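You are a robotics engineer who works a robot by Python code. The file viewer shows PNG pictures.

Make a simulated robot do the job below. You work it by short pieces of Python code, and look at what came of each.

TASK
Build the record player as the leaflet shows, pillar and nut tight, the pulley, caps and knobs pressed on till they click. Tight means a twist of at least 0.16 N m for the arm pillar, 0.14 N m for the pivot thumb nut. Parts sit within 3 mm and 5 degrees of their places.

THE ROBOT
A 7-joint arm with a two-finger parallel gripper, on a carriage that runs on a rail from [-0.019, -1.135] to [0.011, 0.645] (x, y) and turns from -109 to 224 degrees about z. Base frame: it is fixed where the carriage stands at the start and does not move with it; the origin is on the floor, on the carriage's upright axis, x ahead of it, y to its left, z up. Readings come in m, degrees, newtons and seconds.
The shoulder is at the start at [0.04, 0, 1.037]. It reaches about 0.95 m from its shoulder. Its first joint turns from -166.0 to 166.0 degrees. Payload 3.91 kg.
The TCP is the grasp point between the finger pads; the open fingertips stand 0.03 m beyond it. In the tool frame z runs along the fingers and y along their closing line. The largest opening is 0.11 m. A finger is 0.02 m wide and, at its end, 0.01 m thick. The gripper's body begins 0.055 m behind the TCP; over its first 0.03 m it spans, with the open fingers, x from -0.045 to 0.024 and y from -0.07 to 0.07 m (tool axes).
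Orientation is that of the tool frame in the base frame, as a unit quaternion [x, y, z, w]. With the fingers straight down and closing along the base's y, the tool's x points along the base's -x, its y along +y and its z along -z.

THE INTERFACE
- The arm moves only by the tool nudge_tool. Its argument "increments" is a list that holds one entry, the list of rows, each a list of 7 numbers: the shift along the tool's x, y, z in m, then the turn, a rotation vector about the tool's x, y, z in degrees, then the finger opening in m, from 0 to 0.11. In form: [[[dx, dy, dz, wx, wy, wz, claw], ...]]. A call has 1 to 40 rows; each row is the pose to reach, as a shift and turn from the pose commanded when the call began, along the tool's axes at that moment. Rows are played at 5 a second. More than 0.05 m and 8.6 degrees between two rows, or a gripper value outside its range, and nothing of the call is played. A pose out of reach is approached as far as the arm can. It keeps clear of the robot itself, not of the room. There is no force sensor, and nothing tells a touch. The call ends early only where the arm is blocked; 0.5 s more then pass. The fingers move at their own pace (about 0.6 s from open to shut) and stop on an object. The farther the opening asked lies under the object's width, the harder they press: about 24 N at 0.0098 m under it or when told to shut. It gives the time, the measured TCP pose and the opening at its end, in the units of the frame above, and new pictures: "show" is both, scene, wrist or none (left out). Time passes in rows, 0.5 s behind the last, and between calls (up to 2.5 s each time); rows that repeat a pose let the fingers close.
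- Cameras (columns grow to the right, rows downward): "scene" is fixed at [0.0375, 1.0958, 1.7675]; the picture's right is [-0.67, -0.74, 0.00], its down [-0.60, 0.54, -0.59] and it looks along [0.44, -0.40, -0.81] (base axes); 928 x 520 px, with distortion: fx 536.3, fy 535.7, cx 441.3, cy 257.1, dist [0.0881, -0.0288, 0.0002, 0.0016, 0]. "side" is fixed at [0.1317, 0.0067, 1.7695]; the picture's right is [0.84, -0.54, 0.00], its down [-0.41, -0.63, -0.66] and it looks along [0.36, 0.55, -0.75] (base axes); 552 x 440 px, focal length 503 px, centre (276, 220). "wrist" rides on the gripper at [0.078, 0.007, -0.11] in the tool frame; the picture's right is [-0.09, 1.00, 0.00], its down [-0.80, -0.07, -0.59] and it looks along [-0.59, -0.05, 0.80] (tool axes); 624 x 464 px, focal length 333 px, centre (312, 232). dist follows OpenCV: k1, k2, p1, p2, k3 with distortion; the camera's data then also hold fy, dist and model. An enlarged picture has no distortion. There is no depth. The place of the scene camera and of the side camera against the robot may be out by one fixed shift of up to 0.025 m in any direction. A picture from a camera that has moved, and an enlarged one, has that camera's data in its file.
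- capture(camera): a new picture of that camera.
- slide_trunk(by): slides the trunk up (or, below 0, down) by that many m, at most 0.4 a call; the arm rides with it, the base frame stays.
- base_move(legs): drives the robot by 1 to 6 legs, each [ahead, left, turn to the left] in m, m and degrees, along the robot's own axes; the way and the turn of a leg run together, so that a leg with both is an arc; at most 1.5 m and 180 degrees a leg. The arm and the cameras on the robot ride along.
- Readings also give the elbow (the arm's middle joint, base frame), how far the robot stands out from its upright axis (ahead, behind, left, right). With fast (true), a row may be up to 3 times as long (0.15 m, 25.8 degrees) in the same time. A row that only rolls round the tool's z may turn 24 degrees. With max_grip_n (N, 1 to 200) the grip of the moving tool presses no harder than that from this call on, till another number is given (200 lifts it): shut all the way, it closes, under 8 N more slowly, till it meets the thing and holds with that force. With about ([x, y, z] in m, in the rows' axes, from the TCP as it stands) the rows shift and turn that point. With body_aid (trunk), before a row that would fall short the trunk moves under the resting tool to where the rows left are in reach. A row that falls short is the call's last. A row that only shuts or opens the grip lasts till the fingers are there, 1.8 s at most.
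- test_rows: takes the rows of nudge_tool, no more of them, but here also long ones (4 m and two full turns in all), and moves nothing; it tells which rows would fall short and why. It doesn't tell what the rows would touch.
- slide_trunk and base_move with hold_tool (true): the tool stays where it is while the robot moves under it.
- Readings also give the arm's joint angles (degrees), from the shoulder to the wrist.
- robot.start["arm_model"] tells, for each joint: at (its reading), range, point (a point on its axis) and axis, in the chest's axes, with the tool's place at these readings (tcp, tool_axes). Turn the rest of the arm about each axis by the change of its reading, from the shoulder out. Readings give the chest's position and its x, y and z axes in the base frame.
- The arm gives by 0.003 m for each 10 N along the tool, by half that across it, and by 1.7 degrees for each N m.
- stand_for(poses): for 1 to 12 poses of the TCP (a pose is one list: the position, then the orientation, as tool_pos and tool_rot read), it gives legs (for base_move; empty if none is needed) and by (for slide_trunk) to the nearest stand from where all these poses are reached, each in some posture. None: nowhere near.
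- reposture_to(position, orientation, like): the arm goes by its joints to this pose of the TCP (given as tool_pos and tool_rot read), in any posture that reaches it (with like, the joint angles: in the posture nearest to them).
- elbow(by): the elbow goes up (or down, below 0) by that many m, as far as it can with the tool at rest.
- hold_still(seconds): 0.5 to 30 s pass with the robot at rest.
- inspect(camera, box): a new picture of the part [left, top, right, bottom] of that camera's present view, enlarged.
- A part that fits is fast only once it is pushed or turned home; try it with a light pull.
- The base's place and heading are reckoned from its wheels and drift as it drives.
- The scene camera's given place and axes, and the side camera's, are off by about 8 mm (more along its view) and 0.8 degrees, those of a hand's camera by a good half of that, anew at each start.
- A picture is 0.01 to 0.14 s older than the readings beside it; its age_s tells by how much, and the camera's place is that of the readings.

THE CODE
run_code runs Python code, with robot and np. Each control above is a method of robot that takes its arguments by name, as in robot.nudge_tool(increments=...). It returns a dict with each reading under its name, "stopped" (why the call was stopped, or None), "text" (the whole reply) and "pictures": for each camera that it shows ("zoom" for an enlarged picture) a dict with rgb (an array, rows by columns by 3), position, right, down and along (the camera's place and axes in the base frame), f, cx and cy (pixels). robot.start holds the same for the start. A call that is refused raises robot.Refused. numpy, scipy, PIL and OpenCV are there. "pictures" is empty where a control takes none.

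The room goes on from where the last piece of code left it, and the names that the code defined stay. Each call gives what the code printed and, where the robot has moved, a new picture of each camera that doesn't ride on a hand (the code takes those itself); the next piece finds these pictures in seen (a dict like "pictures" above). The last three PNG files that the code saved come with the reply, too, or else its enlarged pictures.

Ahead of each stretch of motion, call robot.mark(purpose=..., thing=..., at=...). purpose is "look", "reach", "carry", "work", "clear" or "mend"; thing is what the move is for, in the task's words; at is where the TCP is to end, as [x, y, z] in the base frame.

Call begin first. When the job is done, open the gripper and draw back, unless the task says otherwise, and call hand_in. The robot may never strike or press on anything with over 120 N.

Request:
begin()

```text
The code runs in /workdir/runs/start0.
t: 0.0
tool_pos: [0.465, 0.0016, 1.0929]
tool_rot: [0.0, 1.0, 0.001, 0.0]
finger_gap: 0.11
joint angles: [-16.8, 6.9, -18.0, 107.4, 2.3, 66.0, -2.0]
elbow: [0.1207, 0.0145, 1.4087]
trunk travel left (down, up): [-0.482, 0.108]
robot x, y, heading: [-0.0002, -0.0025, 0.1]
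stands out: [0.511, 0.209, 0.856, 1.347]
chest position: [0.0006, -0.0, 1.0363]
chest axes: [[1.0, 0.0, 0.0], [0.0, 1.0, 0.0], [0.0, 0.0, 1.0]]
at 0 s; pictures: scene, side
```

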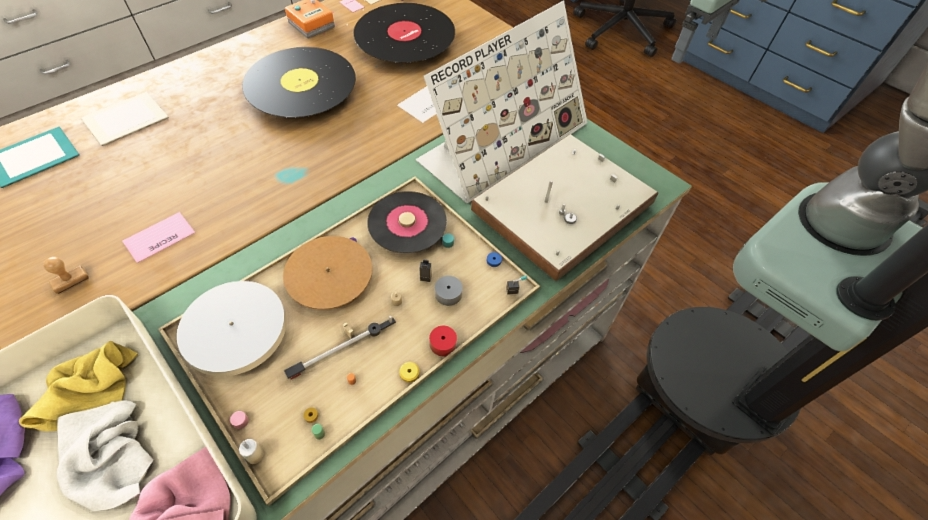

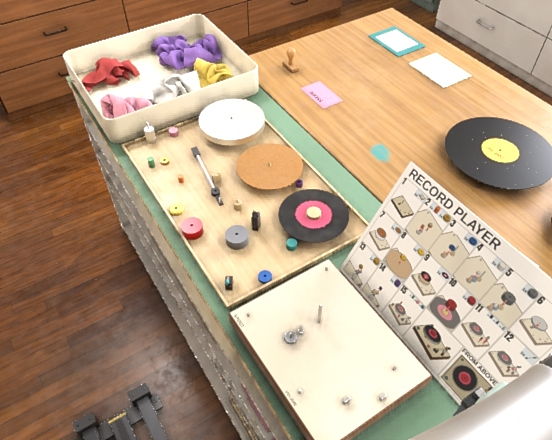

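```python
import numpy as np, cv2
from PIL import Image
print(robot.start.keys())
for k,v in robot.start.items():
    if k not in('pictures',): print(k, v)
for k,v in robot.start['pictures'].items(): print(k, {a:b for a,b in v.items() if a!='rgb'})
r=robot.inspect(camera='side', box=[340,150,552,420])
r=robot.inspect(camera='scene', box=[415,0,605,205])
print(r['text'])
```

```text
dict_keys(['stopped', 'text', 't', 'tool_pos', 'tool_rot', 'finger_gap', 'joint angles', 'elbow', 'trunk travel left (down, up)', 'robot x, y, heading', 'stands out', 'chest position', 'chest axes', 'pictures', 'arm_model'])
stopped None
text t: 0.0
tool_pos: [0.465, 0.0016, 1.0929]
tool_rot: [0.0, 1.0, 0.001, 0.0]
finger_gap: 0.11
joint angles: [-16.8, 6.9, -18.0, 107.4, 2.3, 66.0, -2.0]
elbow: [0.1207, 0.0145, 1.4087]
trunk travel left (down, up): [-0.482, 0.108]
robot x, y, heading: [-0.0002, -0.0025, 0.1]
stands out: [0.511, 0.209, 0.856, 1.347]
chest position: [0.0006, -0.0, 1.0363]
chest axes: [[1.0, 0.0, 0.0], [0.0, 1.0, 0.0], [0.0, 0.0, 1.0]]
t 0.0
tool_pos [0.465, 0.0016, 1.0929]
tool_rot [0.0, 1.0, 0.001, 0.0]
finger_gap 0.11
joint angles [-16.8, 6.9, -18.0, 107.4, 2.3, 66.0, -2.0]
elbow [0.1207, 0.0145, 1.4087]
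trunk travel left (down, up) [-0.482, 0.108]
robot x, y, heading [-0.0002, -0.0025, 0.1]
stands out [0.511, 0.209, 0.856, 1.347]
chest position [0.0006, -0.0, 1.0363]
chest axes [[1.0, 0.0, 0.0], [0.0, 1.0, 0.0], [0.0, 0.0, 1.0]]
arm_model {'at': [-16.81, 6.93, -17.99, 107.38, 2.32, 66.05, -2.0], 'range': [[-164.0, 164.0], [-84.0, 118.0], [-147.0, 147.0], [2.0, 147.0], [-164.0, 164.0], [-115.0, 115.0], [-172.0, 172.0]], 'point': [[0.04, 0.0, -0.16], [0.04, 0.0, 0.0], [0.0532, 0.004, 0.1132], [0.1214, 0.0124, 0.3729], [0.242, 0.0097, 0.3606], [0.4656, 0.0019, 0.2613], [0.4656, 0.0019, 0.1913]], 'axis': [[0.0, 0.0, -1.0], [-0.2893, 0.9573, 0.0], [0.1154, 0.0349, 0.9927], [0.0184, 0.9991, -0.0372], [0.9133, -0.0319, -0.406], [0.0348, 0.9994, -0.0002], [0.0, -0.0002, -1.0]], 'slides': [False, False, False, False, False, False, False], 'tcp': [0.4656, 0.0019, 0.0563], 'tool_axes': [[-1.0, 0.0, 0.0], [0.0, 1.0, -0.0002], [0.0, -0.0002, -1.0]]}
scene {'position': array([0.0375, 1.0958, 1.7675]), 'right': array([-0.6719, -0.7406,  0.    ]), 'down': array([-0.5966,  0.5412, -0.5925]), 'along': array([ 0.4389, -0.3981, -0.8055]), 'f': 536.3, 'cx': 441.3, 'cy': 257.1, 'fy': 535.7, 'dist': array([ 0.0881, -0.0288,  0.0002,  0.0016,  0.    ]), 'model': 'radial', 'age_s': 0.026}
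wrist {'position': array([0.3881, 0.0086, 1.2014]), 'right': array([ 8.720e-02,  9.962e-01, -3.000e-04]), 'down': array([ 0.8021, -0.07  ,  0.5931]), 'along': array([ 0.5909, -0.052 , -0.8051]), 'f': 333.3, 'cx': 312.0, 'cy': 232.0, 'age_s': 0.021}
side {'position': array([0.1317, 0.0067, 1.7695]), 'right': array([ 0.8388, -0.5444,  0.    ]), 'down': array([-0.4083, -0.6291, -0.6614]), 'along': array([ 0.3601,  0.5548, -0.75  ]), 'f': 502.6, 'cx': 276.0, 'cy': 220.0, 'age_s': 0.042}
2.58 times; it has an f, cx and cy of its own
at 0 s; pictures: 002_zoom.png, 003_zoom.png
```

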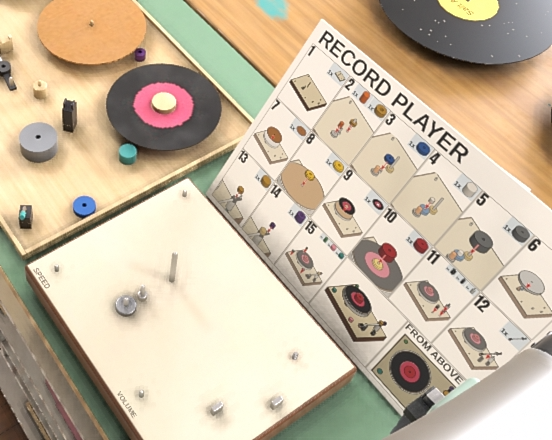

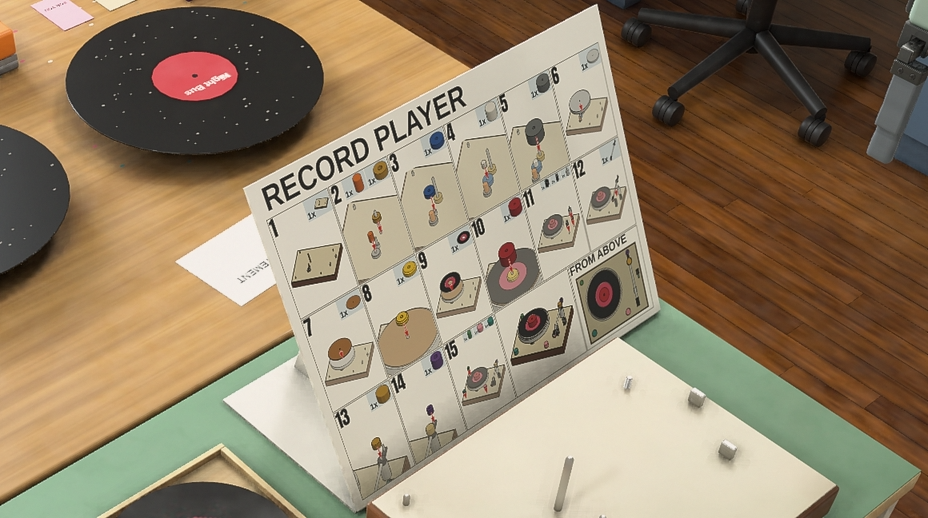

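```python
def save(p,name):
    Image.fromarray(np.asarray(p['rgb']).astype(np.uint8)).save(name)
w=robot.capture(camera='wrist')
print(w['pictures'].keys())
save(w['pictures']['wrist'],'w.png')
z=robot.inspect(camera='scene', box=[425,25,515,115]); save(z['pictures']['zoom'],'a.png'); print(z['pictures']['zoom']['rgb'].shape)
z=robot.inspect(camera='scene', box=[500,10,590,100]); save(z['pictures']['zoom'],'b.png')
```

```text
dict_keys(['wrist'])
(518, 928, 3)
at 0 s; pictures: w.png, a.png, b.png
```

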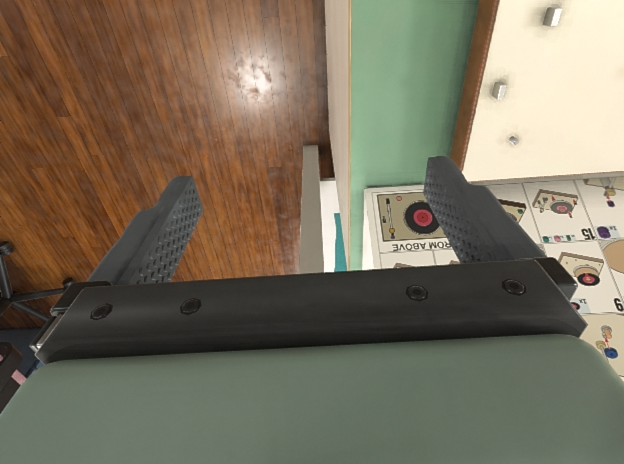

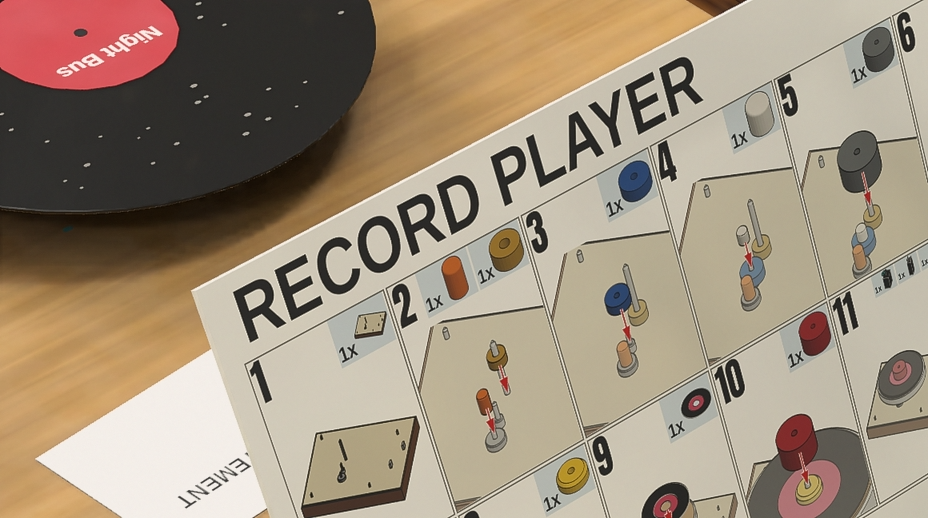

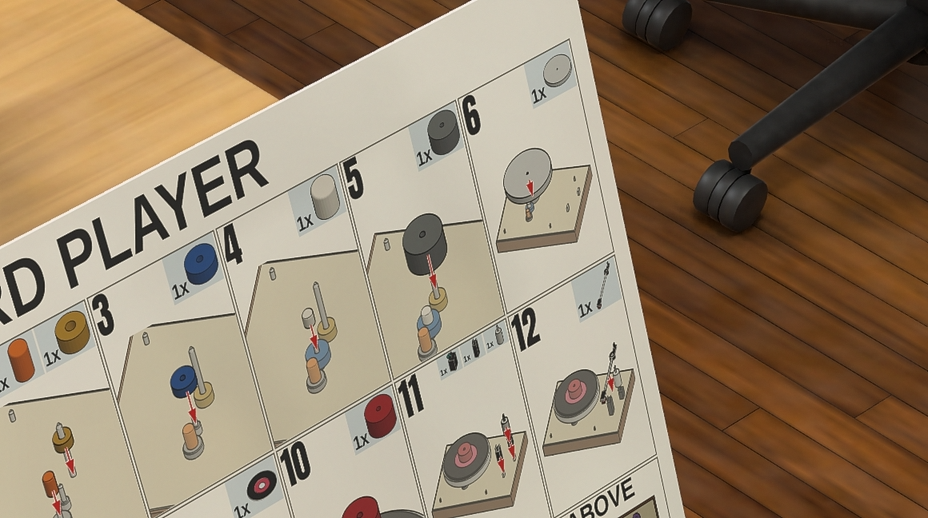

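```python
def proj(p,P):
    P=np.atleast_2d(P)-p['position']
    x=P@p['right']; y=P@p['down']; z=P@p['along']
    x=x/z; y=y/z
    if 'dist' in p and p.get('dist') is not None:
        k1,k2,p1,p2,k3=p['dist']; r2=x*x+y*y; k=1+k1*r2+k2*r2**2+k3*r2**3
        x,y=x*k+2*p1*x*y+p2*(r2+2*x*x), y*k+p1*(r2+2*y*y)+2*p2*x*y
    return np.stack([p['f']*x+p['cx'], p.get('fy',p['f'])*y+p['cy']],-1)
def ray(p,uv):
    u,v=uv
    if 'dist' in p and p.get('dist') is not None:
        K=np.array([[p['f'],0,p['cx']],[0,p.get('fy',p['f']),p['cy']],[0,0,1]])
        x,y=cv2.undistortPoints(np.array([[[u,v]]],float),K,np.array(p['dist'],float))[0,0]
    else:
        x=(u-p['cx'])/p['f']; y=(v-p['cy'])/p.get('fy',p['f'])
    d=p['right']*x+p['down']*y+p['along']
    return d/np.linalg.norm(d)
def onz(p,uv,z):
    d=ray(p,uv); return p['position']+d*(z-p['position'][2])/d[2]
def tri(obs):
    A=np.zeros((3,3)); b=np.zeros(3)
    for p,uv in obs:
        d=ray(p,uv); M=np.eye(3)-np.outer(d,d); A+=M; b+=M@p['position']
    X=np.linalg.solve(A,b)
    res=[np.linalg.norm((np.eye(3)-np.outer(ray(p,uv),ray(p,uv)))@(X-p['position'])) for p,uv in obs]
    return X,res
def zoom(cam,box):
    return robot.inspect(camera=cam,box=[int(b) for b in box])['pictures']['zoom']
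S0=robot.start['pictures']['scene']; D0=robot.start['pictures']['side']
print({a:b for a,b in z['pictures']['zoom'].items() if a!='rgb'})
def mosaic(cam,P0,U,V,W,H,tiles):
    # plane P0+U*s+V*t sampled to W x H
    s,t=np.meshgrid(np.linspace(0,1,W),np.linspace(0,1,H))
    P=P0+s.reshape(-1,1)*U+t.reshape(-1,1)*V
    out=np.zeros((H,W,3),np.uint8); best=np.full((H,W),-1.0)
    for q in tiles:
        uv=proj(q,P).reshape(H,W,2).astype(np.float32)
        h,w=q['rgb'].shape[:2]
        m=np.minimum(np.minimum(uv[...,0],w-1-uv[...,0]),np.minimum(uv[...,1],h-1-uv[...,1]))
        im=cv2.remap(np.ascontiguousarray(q['rgb']),uv[...,0],uv[...,1],cv2.INTER_CUBIC)
        k=(m>best)&(m>0); out[k]=im[k]; best[k]=m[k]
    return out
tl=tri([(S0,(424,74)),(D0,(411,162))]);print(tl)
tiles=[zoom('scene',[x,y,x+155,y+87]) for x in (415,460) for y in (0,40,80,120)]
```

```text
{'position': array([0.0375, 1.0958, 1.7675]), 'right': array([-0.6719, -0.7406,  0.    ]), 'down': array([-0.5966,  0.5412, -0.5925]), 'along': array([ 0.4389, -0.3981, -0.8055]), 'f': 3160.5, 'cx': -137.4, 'cy': 1432.4, 'age_s': 0.026}
(array([0.76160409, 0.48458994, 1.10262923]), [np.float64(0.002756327655845424), np.float64(0.0027563276558455778)])
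at 0 s; pictures: 012_zoom.png, 013_zoom.png, 014_zoom.png
```

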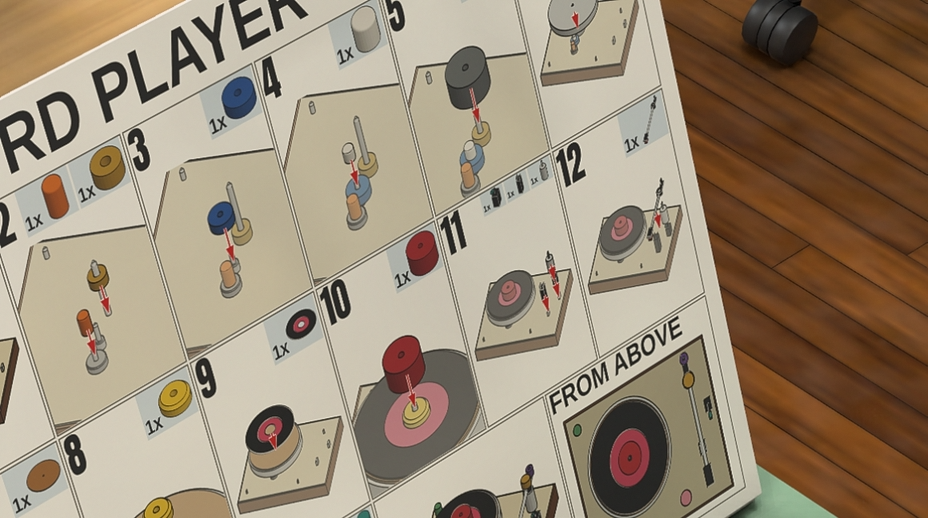

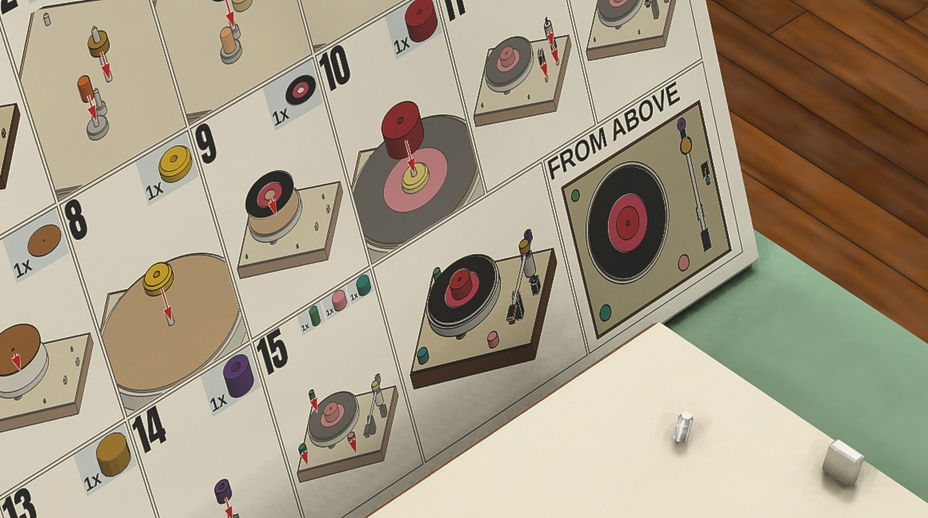

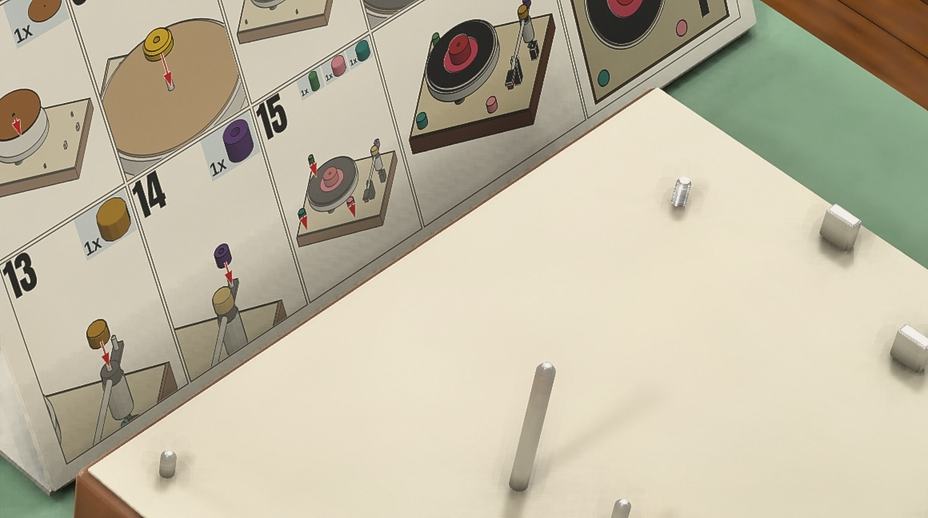

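```python
r1,r2,r3,r4=[ray(S0,uv) for uv in [(424,74),(563,1),(587,124),(469,202)]]
s=np.linalg.solve(np.stack([r2,-r3,r4],1),r1)
d1=np.linalg.norm(tl[0]-S0['position'])
C=[S0['position']+d1*r*k for r,k in zip([r1,r2,r3,r4],[1,*s])]
print(np.round(C,3))
U=C[1]-C[0]; V=C[3]-C[0]; print(np.linalg.norm(U),np.linalg.norm(V),U@V)
M=mosaic('scene',C[0],U,V,2400,int(2400*np.linalg.norm(V)/np.linalg.norm(U)),tiles)
print(M.shape)
H=M.shape[0]
Image.fromarray(M[int(H*.1):int(H*.42)]).resize((2000,int(H*.32*2000/2400))).save('a.png')
Image.fromarray(M[int(H*.39):int(H*.71)]).resize((2000,int(H*.32*2000/2400))).save('b.png')
Image.fromarray(M[int(H*.67):]).resize((2000,int(H*.33*2000/2400))).save('c.png')
```

```text
[[0.764 0.485 1.105]
 [0.755 0.068 1.101]
 [0.61  0.065 0.835]
 [0.618 0.482 0.838]]
0.4170103673227523 0.30322430023062935 0.0032190337934217754
(1745, 2400, 3)
at 0 s; pictures: a.png, b.png, c.png
```

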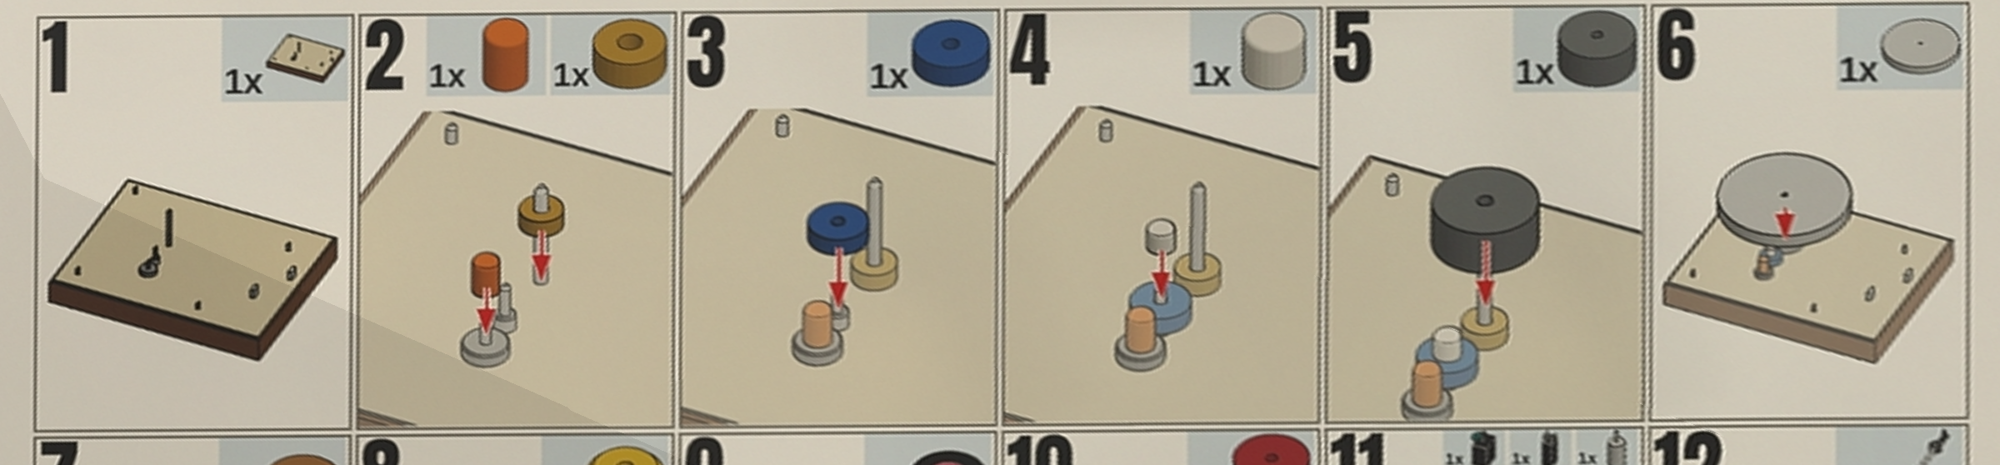

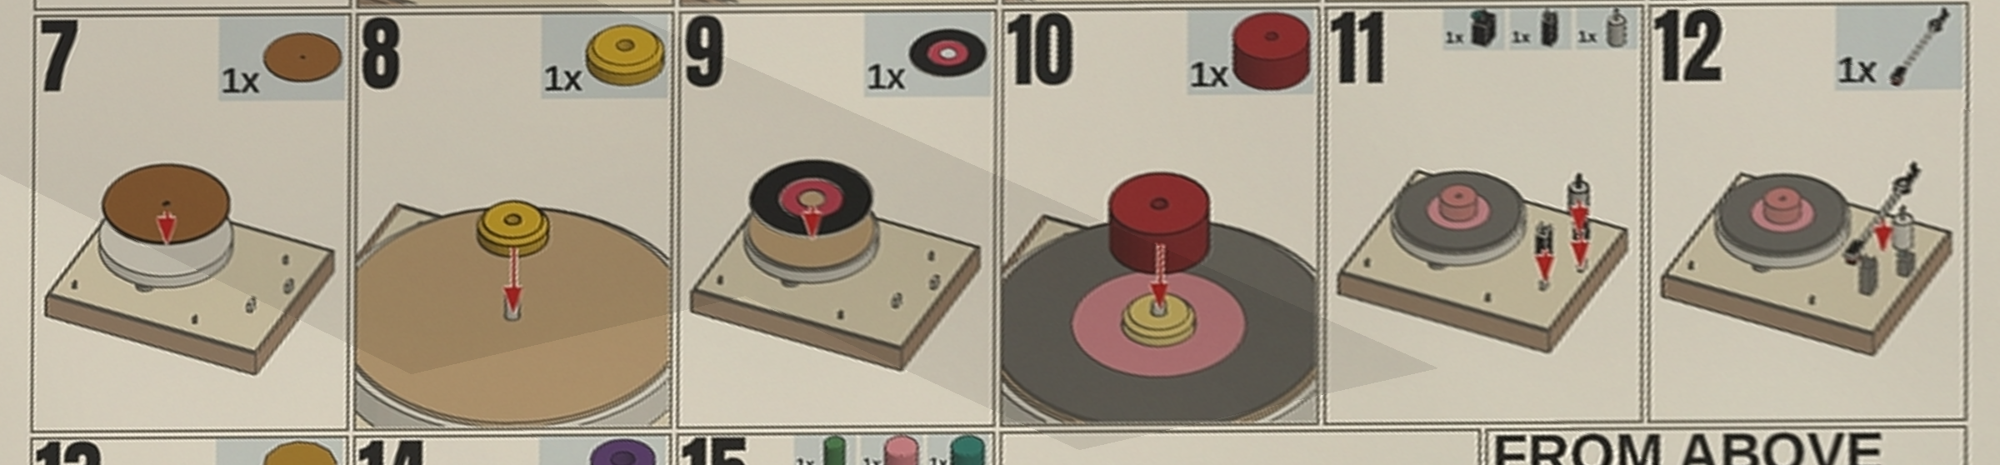

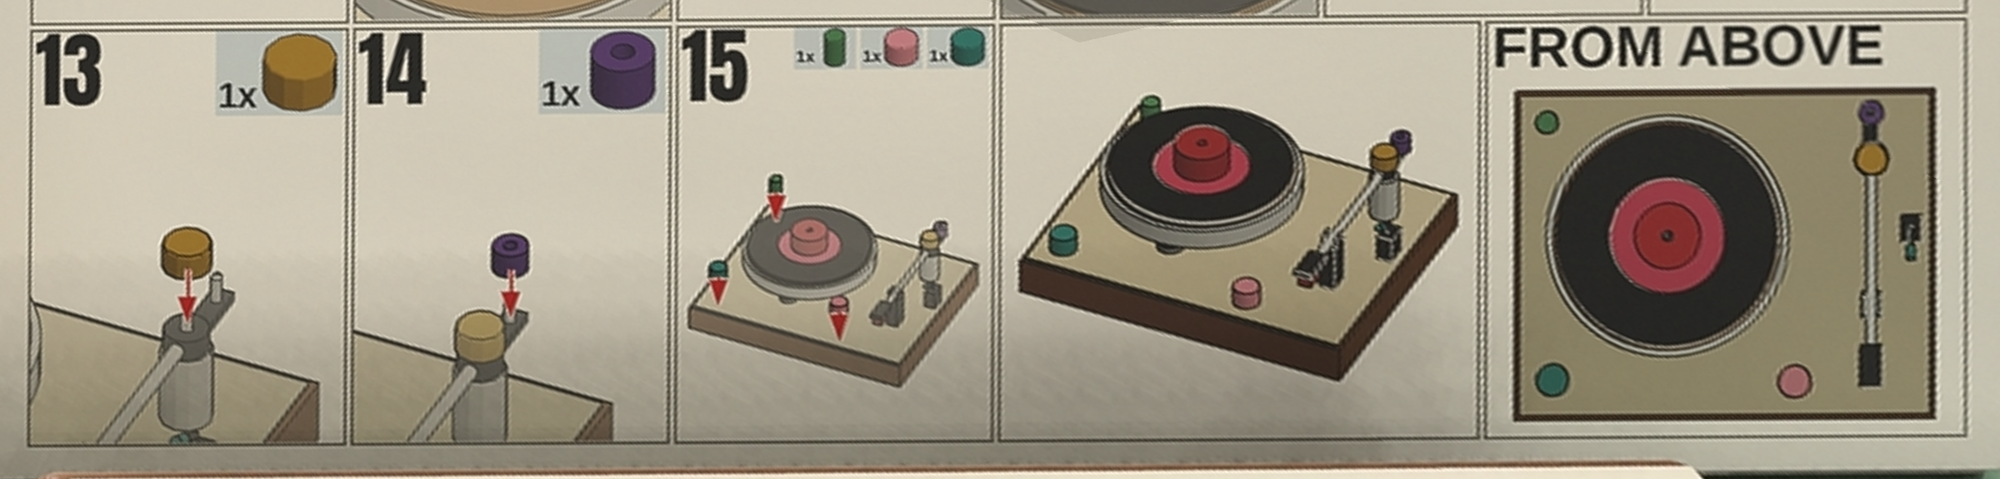

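```python
A=zoom('scene',[385,205,540,292]); B=zoom('scene',[385,270,540,357]); Cc=zoom('scene',[270,305,425,392])
```

```text
at 0 s; pictures: 015_zoom.png, 016_zoom.png, 017_zoom.png
```

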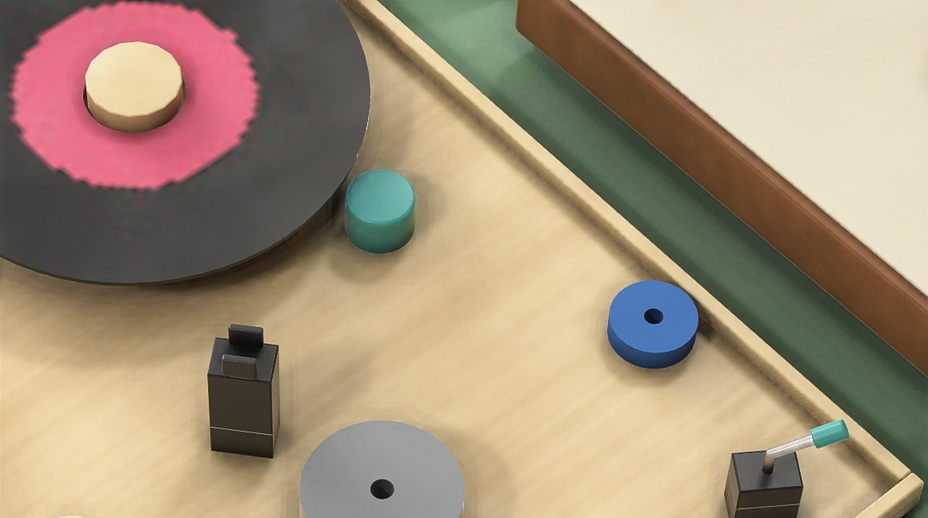

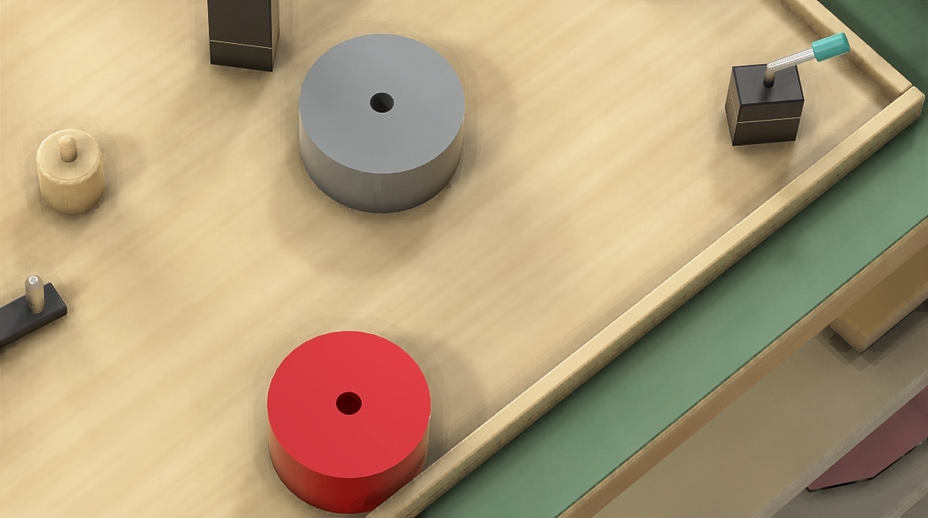

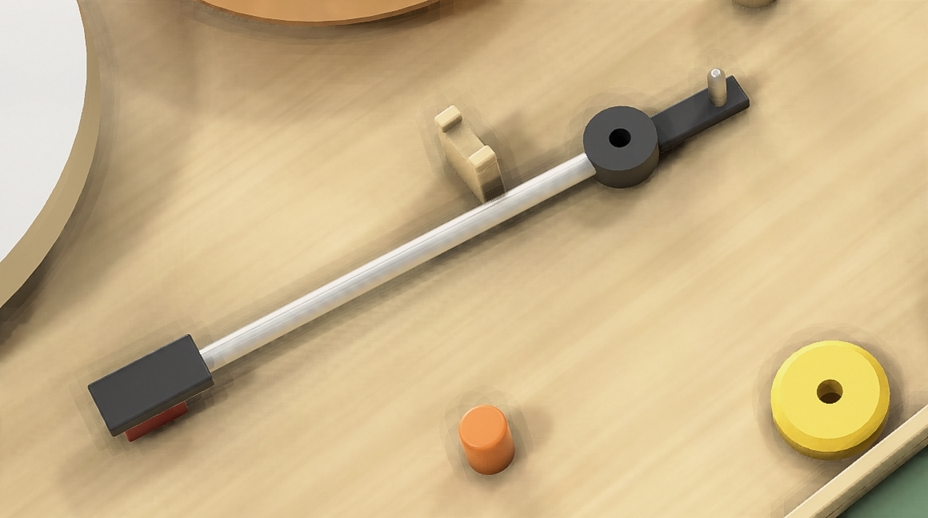

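```python
A2=zoom('scene',[205,385,360,472]); B2=zoom('scene',[265,225,420,312]); C2=zoom('scene',[160,275,340,385])
```

```text
at 0 s; pictures: 018_zoom.png, 019_zoom.png, 020_zoom.png
```

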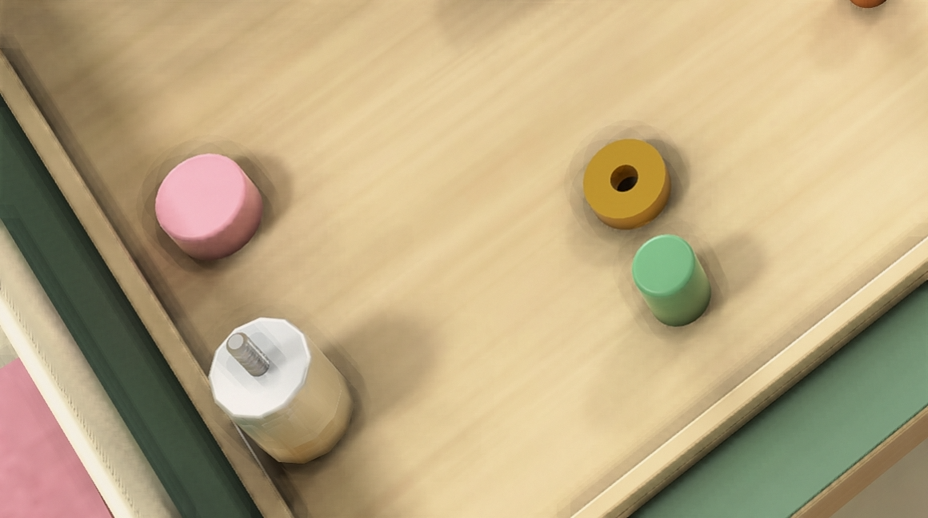

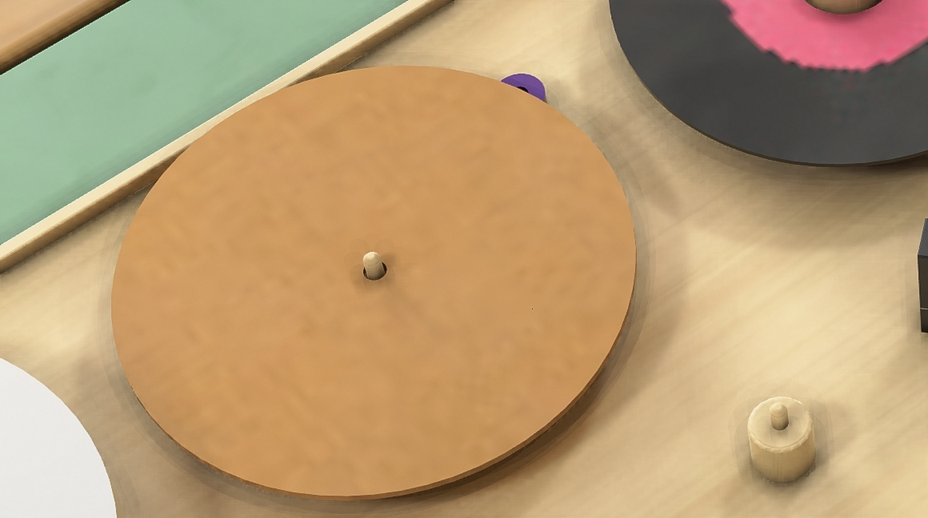

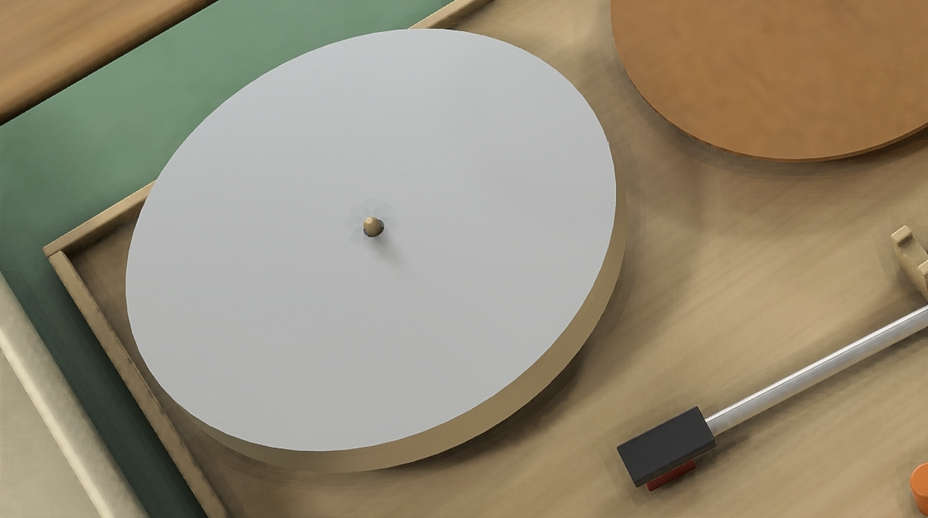

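```python
A3=zoom('scene',[510,145,665,232]); B3=zoom('scene',[470,190,625,277]); C3=zoom('side',[260,290,352,363])
```

```text
at 0 s; pictures: 021_zoom.png, 022_zoom.png, 023_zoom.png
```

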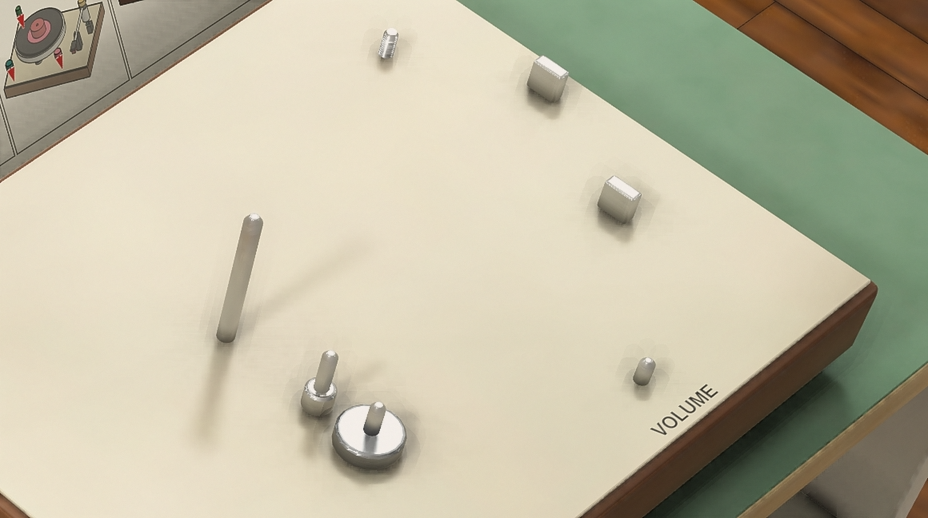

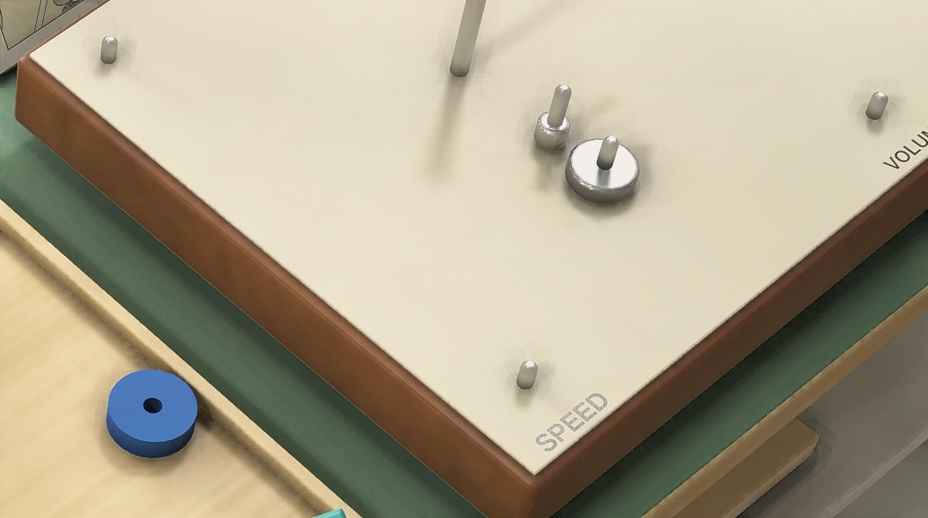

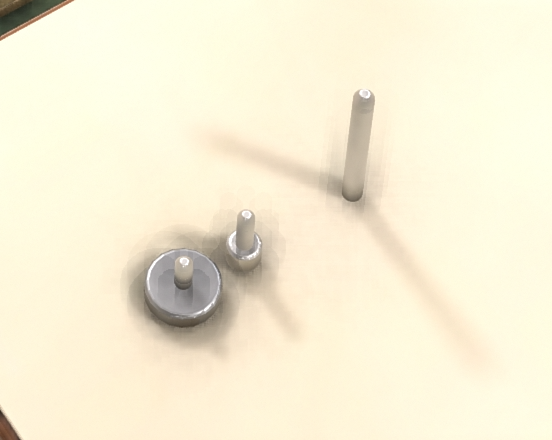

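```python
E1=zoom('side',[120,95,240,190]); E2=zoom('side',[195,95,315,195]); E3=zoom('side',[250,165,375,265])
```

```text
at 0 s; pictures: 024_zoom.png, 025_zoom.png, 026_zoom.png
```

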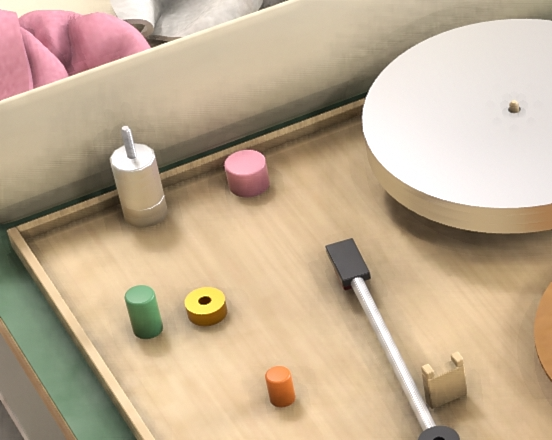

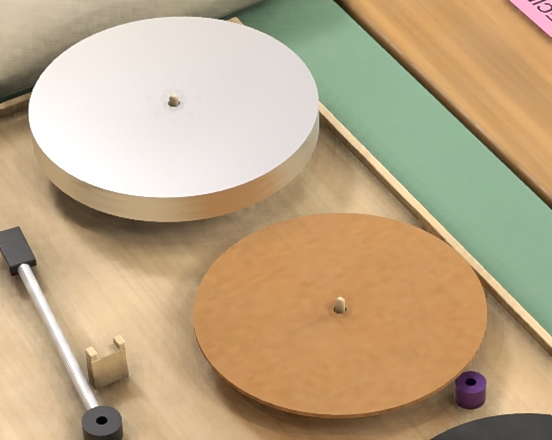

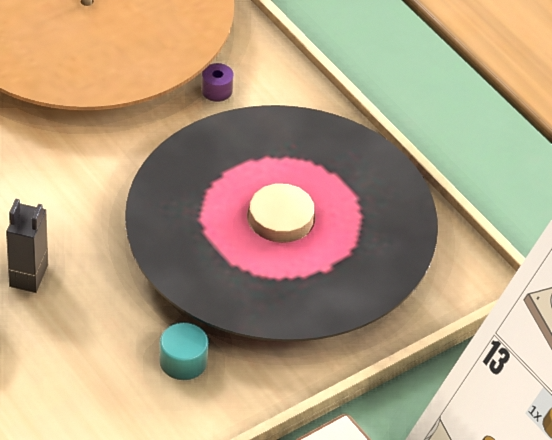

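```python
E4=zoom('side',[160,165,280,260]); E5=zoom('side',[200,220,320,315]); E6=zoom('scene',[340,170,495,257])
```

```text
at 0 s; pictures: 027_zoom.png, 028_zoom.png, 029_zoom.png
```

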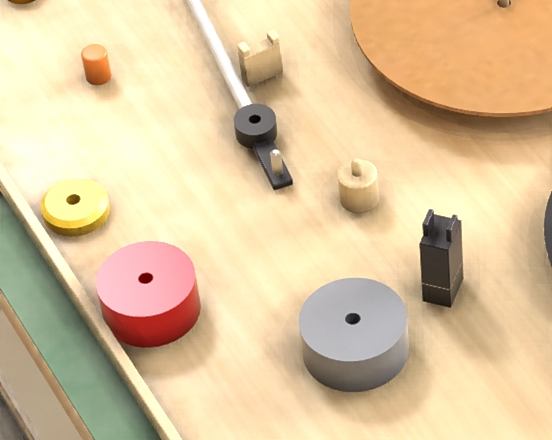

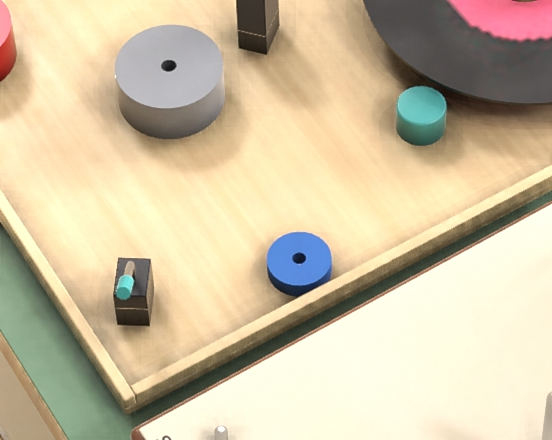

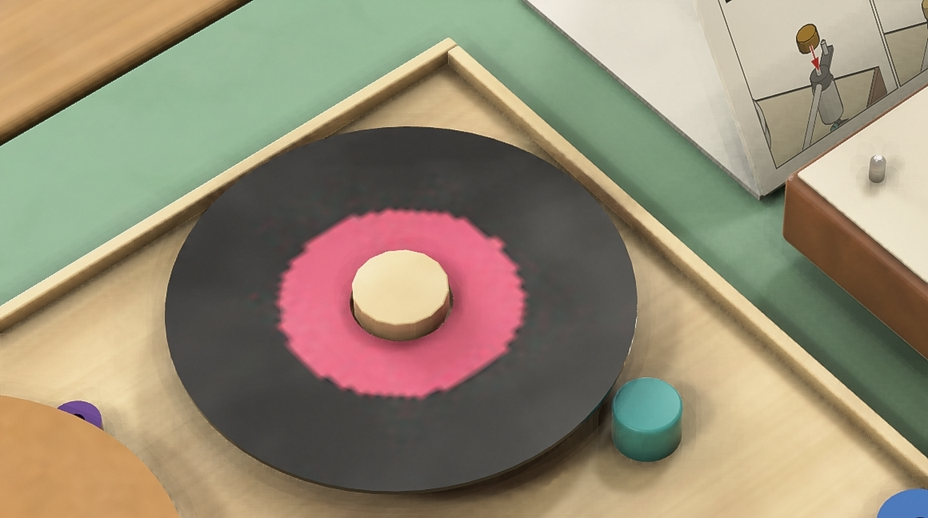

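```python
F={'spindle_tip':[(A3,(253,217)),(C3,(364,94))],
'spindle_base':[(A3,(226,337)),(C3,(352,194))],
'idler_tip':[(A3,(330,354)),(C3,(246,214))],
'motor_tip':[(A3,(378,405)),(C3,(184,262))],
'blue':[(A,(653,316)),(E5,(299,258))],
'gray':[(B,(382,102)),(E4,(353,318))],
'red':[(B,(349,403)),(E4,(146,278))],
'yellow':[(Cc,(829,391)),(E4,(73,199))],
'orange':[(Cc,(484,426)),(E1,(279,374))],
'hub':[(Cc,(619,137)),(E4,(255,119))],
'gold':[(A2,(624,178)),(E1,(205,299))],
'green':[(A2,(663,262)),(E1,(141,296))],
'pink':[(A2,(203,199)),(E1,(246,163))],
'pillar_tip':[(A2,(238,342)),(E1,(126,129))],
'platter':[(C2,(373,227)),(E2,(174,102))],
'mat':[(B2,(374,269)),(E2,(340,308))],
'recpeg':[(E6,(400,287)),(E3,(281,207))],
'teal':[(A,(380,195)),(E3,(184,342))],
'purple':[(B2,(521,91)),(E2,(471,382))],
'traycorner':[(A,(915,478)),(E5,(129,398))],
}
for k,o in F.items():
    X,res=tri(o); print(k,np.round(X,4),np.round(res[0]*2000,1))
G1=zoom('side',[220,255,340,350]); G2=zoom('side',[290,345,410,440]); G3=zoom('side',[340,340,460,435])
```

```text
spindle_tip [0.4777 0.3868 0.9477] 3.5
spindle_base [0.4777 0.3868 0.8851] 4.2
idler_tip [0.4339 0.3876 0.9126] 4.7
motor_tip [0.4101 0.3875 0.9052] 4.8
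blue [0.4615 0.5612 0.8502] 2.3
gray [0.4646 0.6892 0.8654] 1.2
red [0.3891 0.7727 0.8632] 0.9
yellow [0.3867 0.8587 0.8476] 0.6
orange [0.4439 0.9461 0.8581] 0.9
hub [0.4968 0.8536 0.8534] 1.3
gold [0.4388 1.0372 0.8498] 2.0
green [0.4041 1.0437 0.8645] 3.0
pink [0.5113 1.131  0.8577] 2.5
pillar_tip [0.4455 1.1419 0.9049] 3.3
platter [0.6608 1.0504 0.8901] 3.8
mat [0.6566 0.8454 0.869 ] 2.3
recpeg [0.6512 0.6402 0.8758] 1.0
teal [0.5606 0.6011 0.8595] 0.1
purple [0.6922 0.7581 0.8595] 2.2
traycorner [0.355  0.5406 0.8447] 3.2
at 0 s; pictures: 030_zoom.png, 031_zoom.png, 032_zoom.png
```

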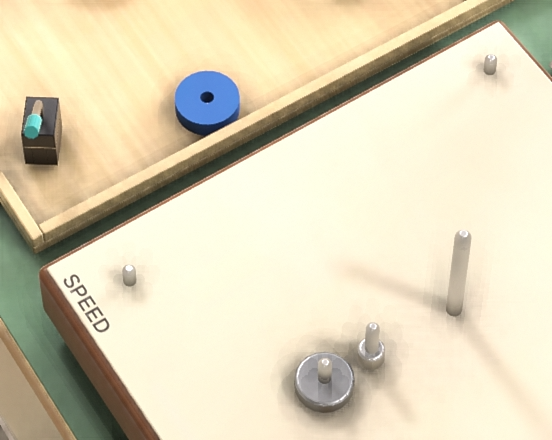

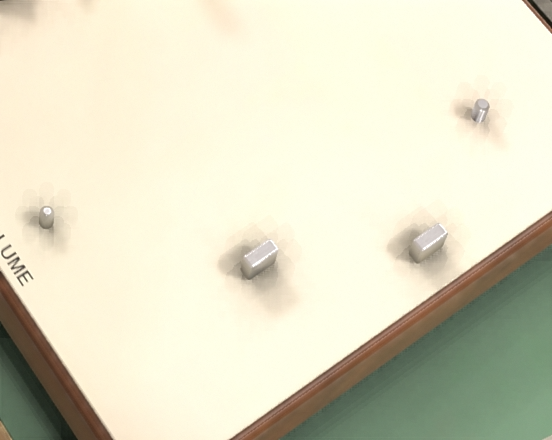

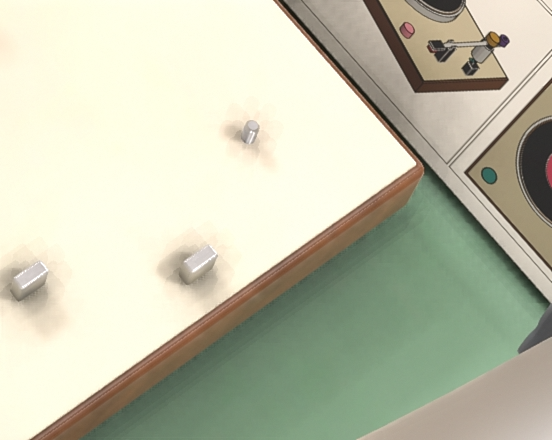

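```python
W0=w['pictures']['wrist']
W0a=zoom('wrist',[440,0,624,160]); W0b=zoom('wrist',[400,140,540,270]); W0c=zoom('wrist',[85,160,225,290])
print({a:b for a,b in W0a.items() if a!='rgb'})
```

```text
{'position': array([0.3881, 0.0086, 1.2014]), 'right': array([ 8.720e-02,  9.962e-01, -3.000e-04]), 'down': array([ 0.8021, -0.07  ,  0.5931]), 'along': array([ 0.5909, -0.052 , -0.8051]), 'f': 966.7, 'cx': -280.8, 'cy': 672.8, 'age_s': 0.021}
at 0 s; pictures: 033_zoom.png, 034_zoom.png, 035_zoom.png
```

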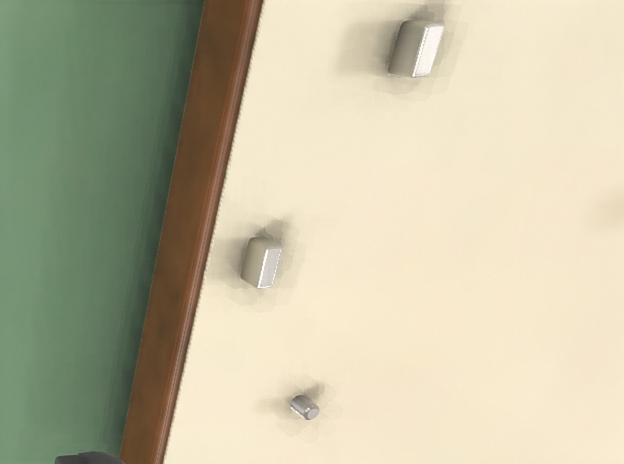

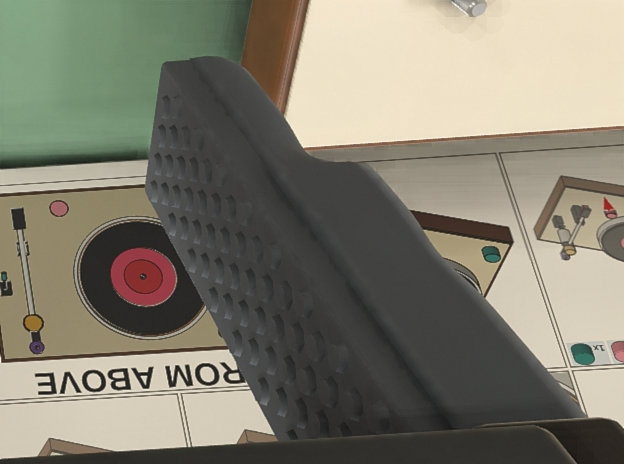

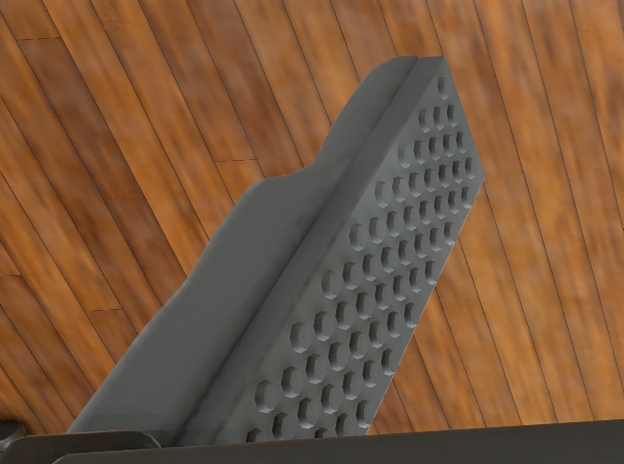

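```python
H1=zoom('scene',[640,0,795,87]); H2=zoom('side',[430,340,552,440]); H3=zoom('scene',[620,0,928,173])
```

```text
at 0 s; pictures: 036_zoom.png, 037_zoom.png, 038_zoom.png
```

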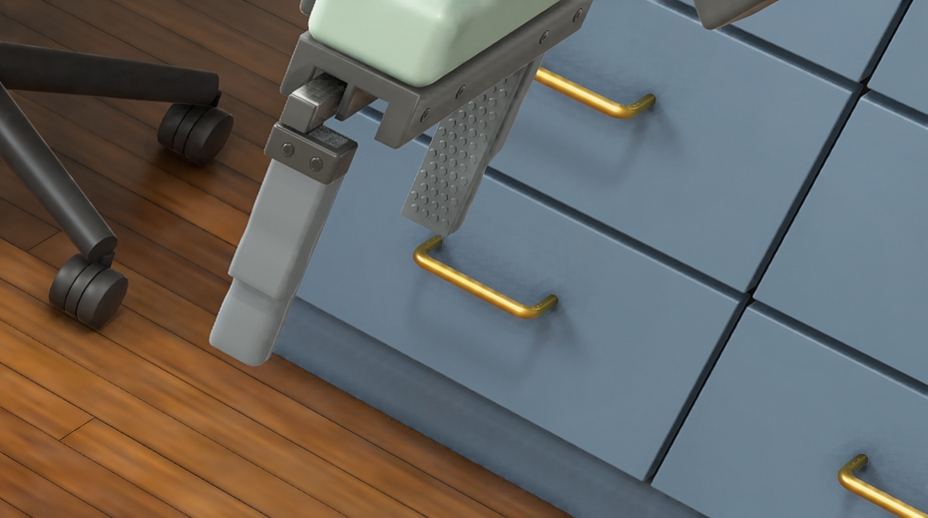

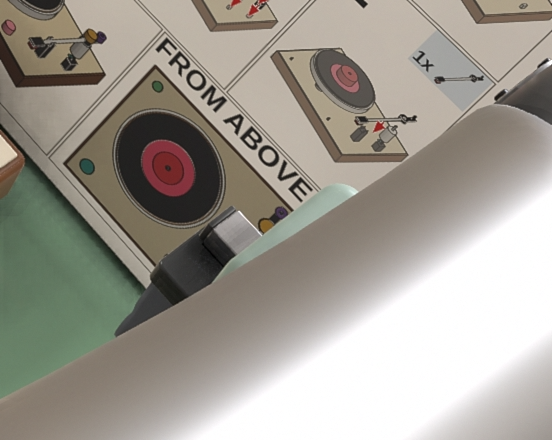

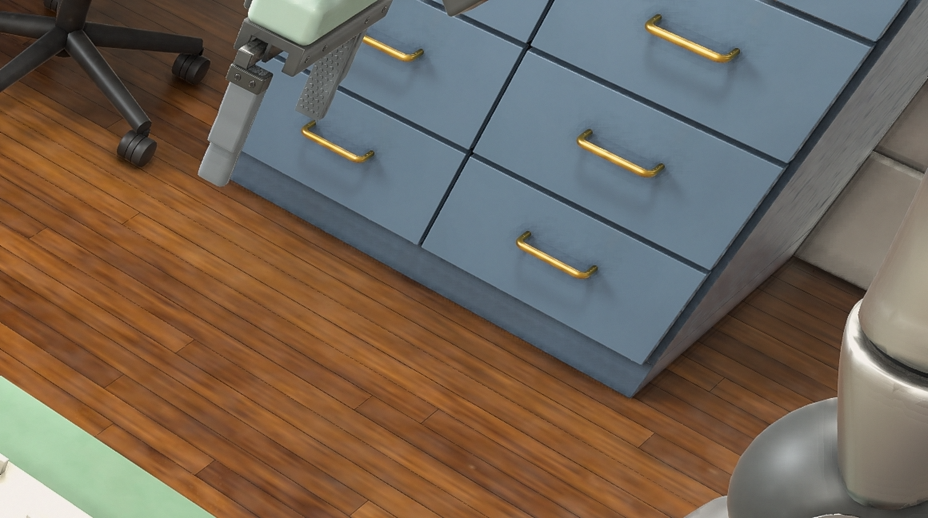

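```python
ST=[zoom('scene',[x,y,x+155,y+87]) for x in range(120,640,130) for y in range(100,480,66) if y+87<=520]+[zoom('scene',[x,433,x+155,520]) for x in (120,250)]
DT=[zoom('side',[x,y,x+92,y+73]) for x in range(100,420,76) for y in range(75,368,58)]
P0=np.array([0.86,1.24,0.838]); U=np.array([0,-1.16,0]); V=np.array([-0.56,0,0])
M1=mosaic('scene',P0,U,V,2088,1008,ST); M2=mosaic('side',P0,U,V,2088,1008,DT)
Image.fromarray(M1).save('a.png'); Image.fromarray(M2).save('b.png')
```

```text
at 0 s; pictures: none, as the robot has not moved
```

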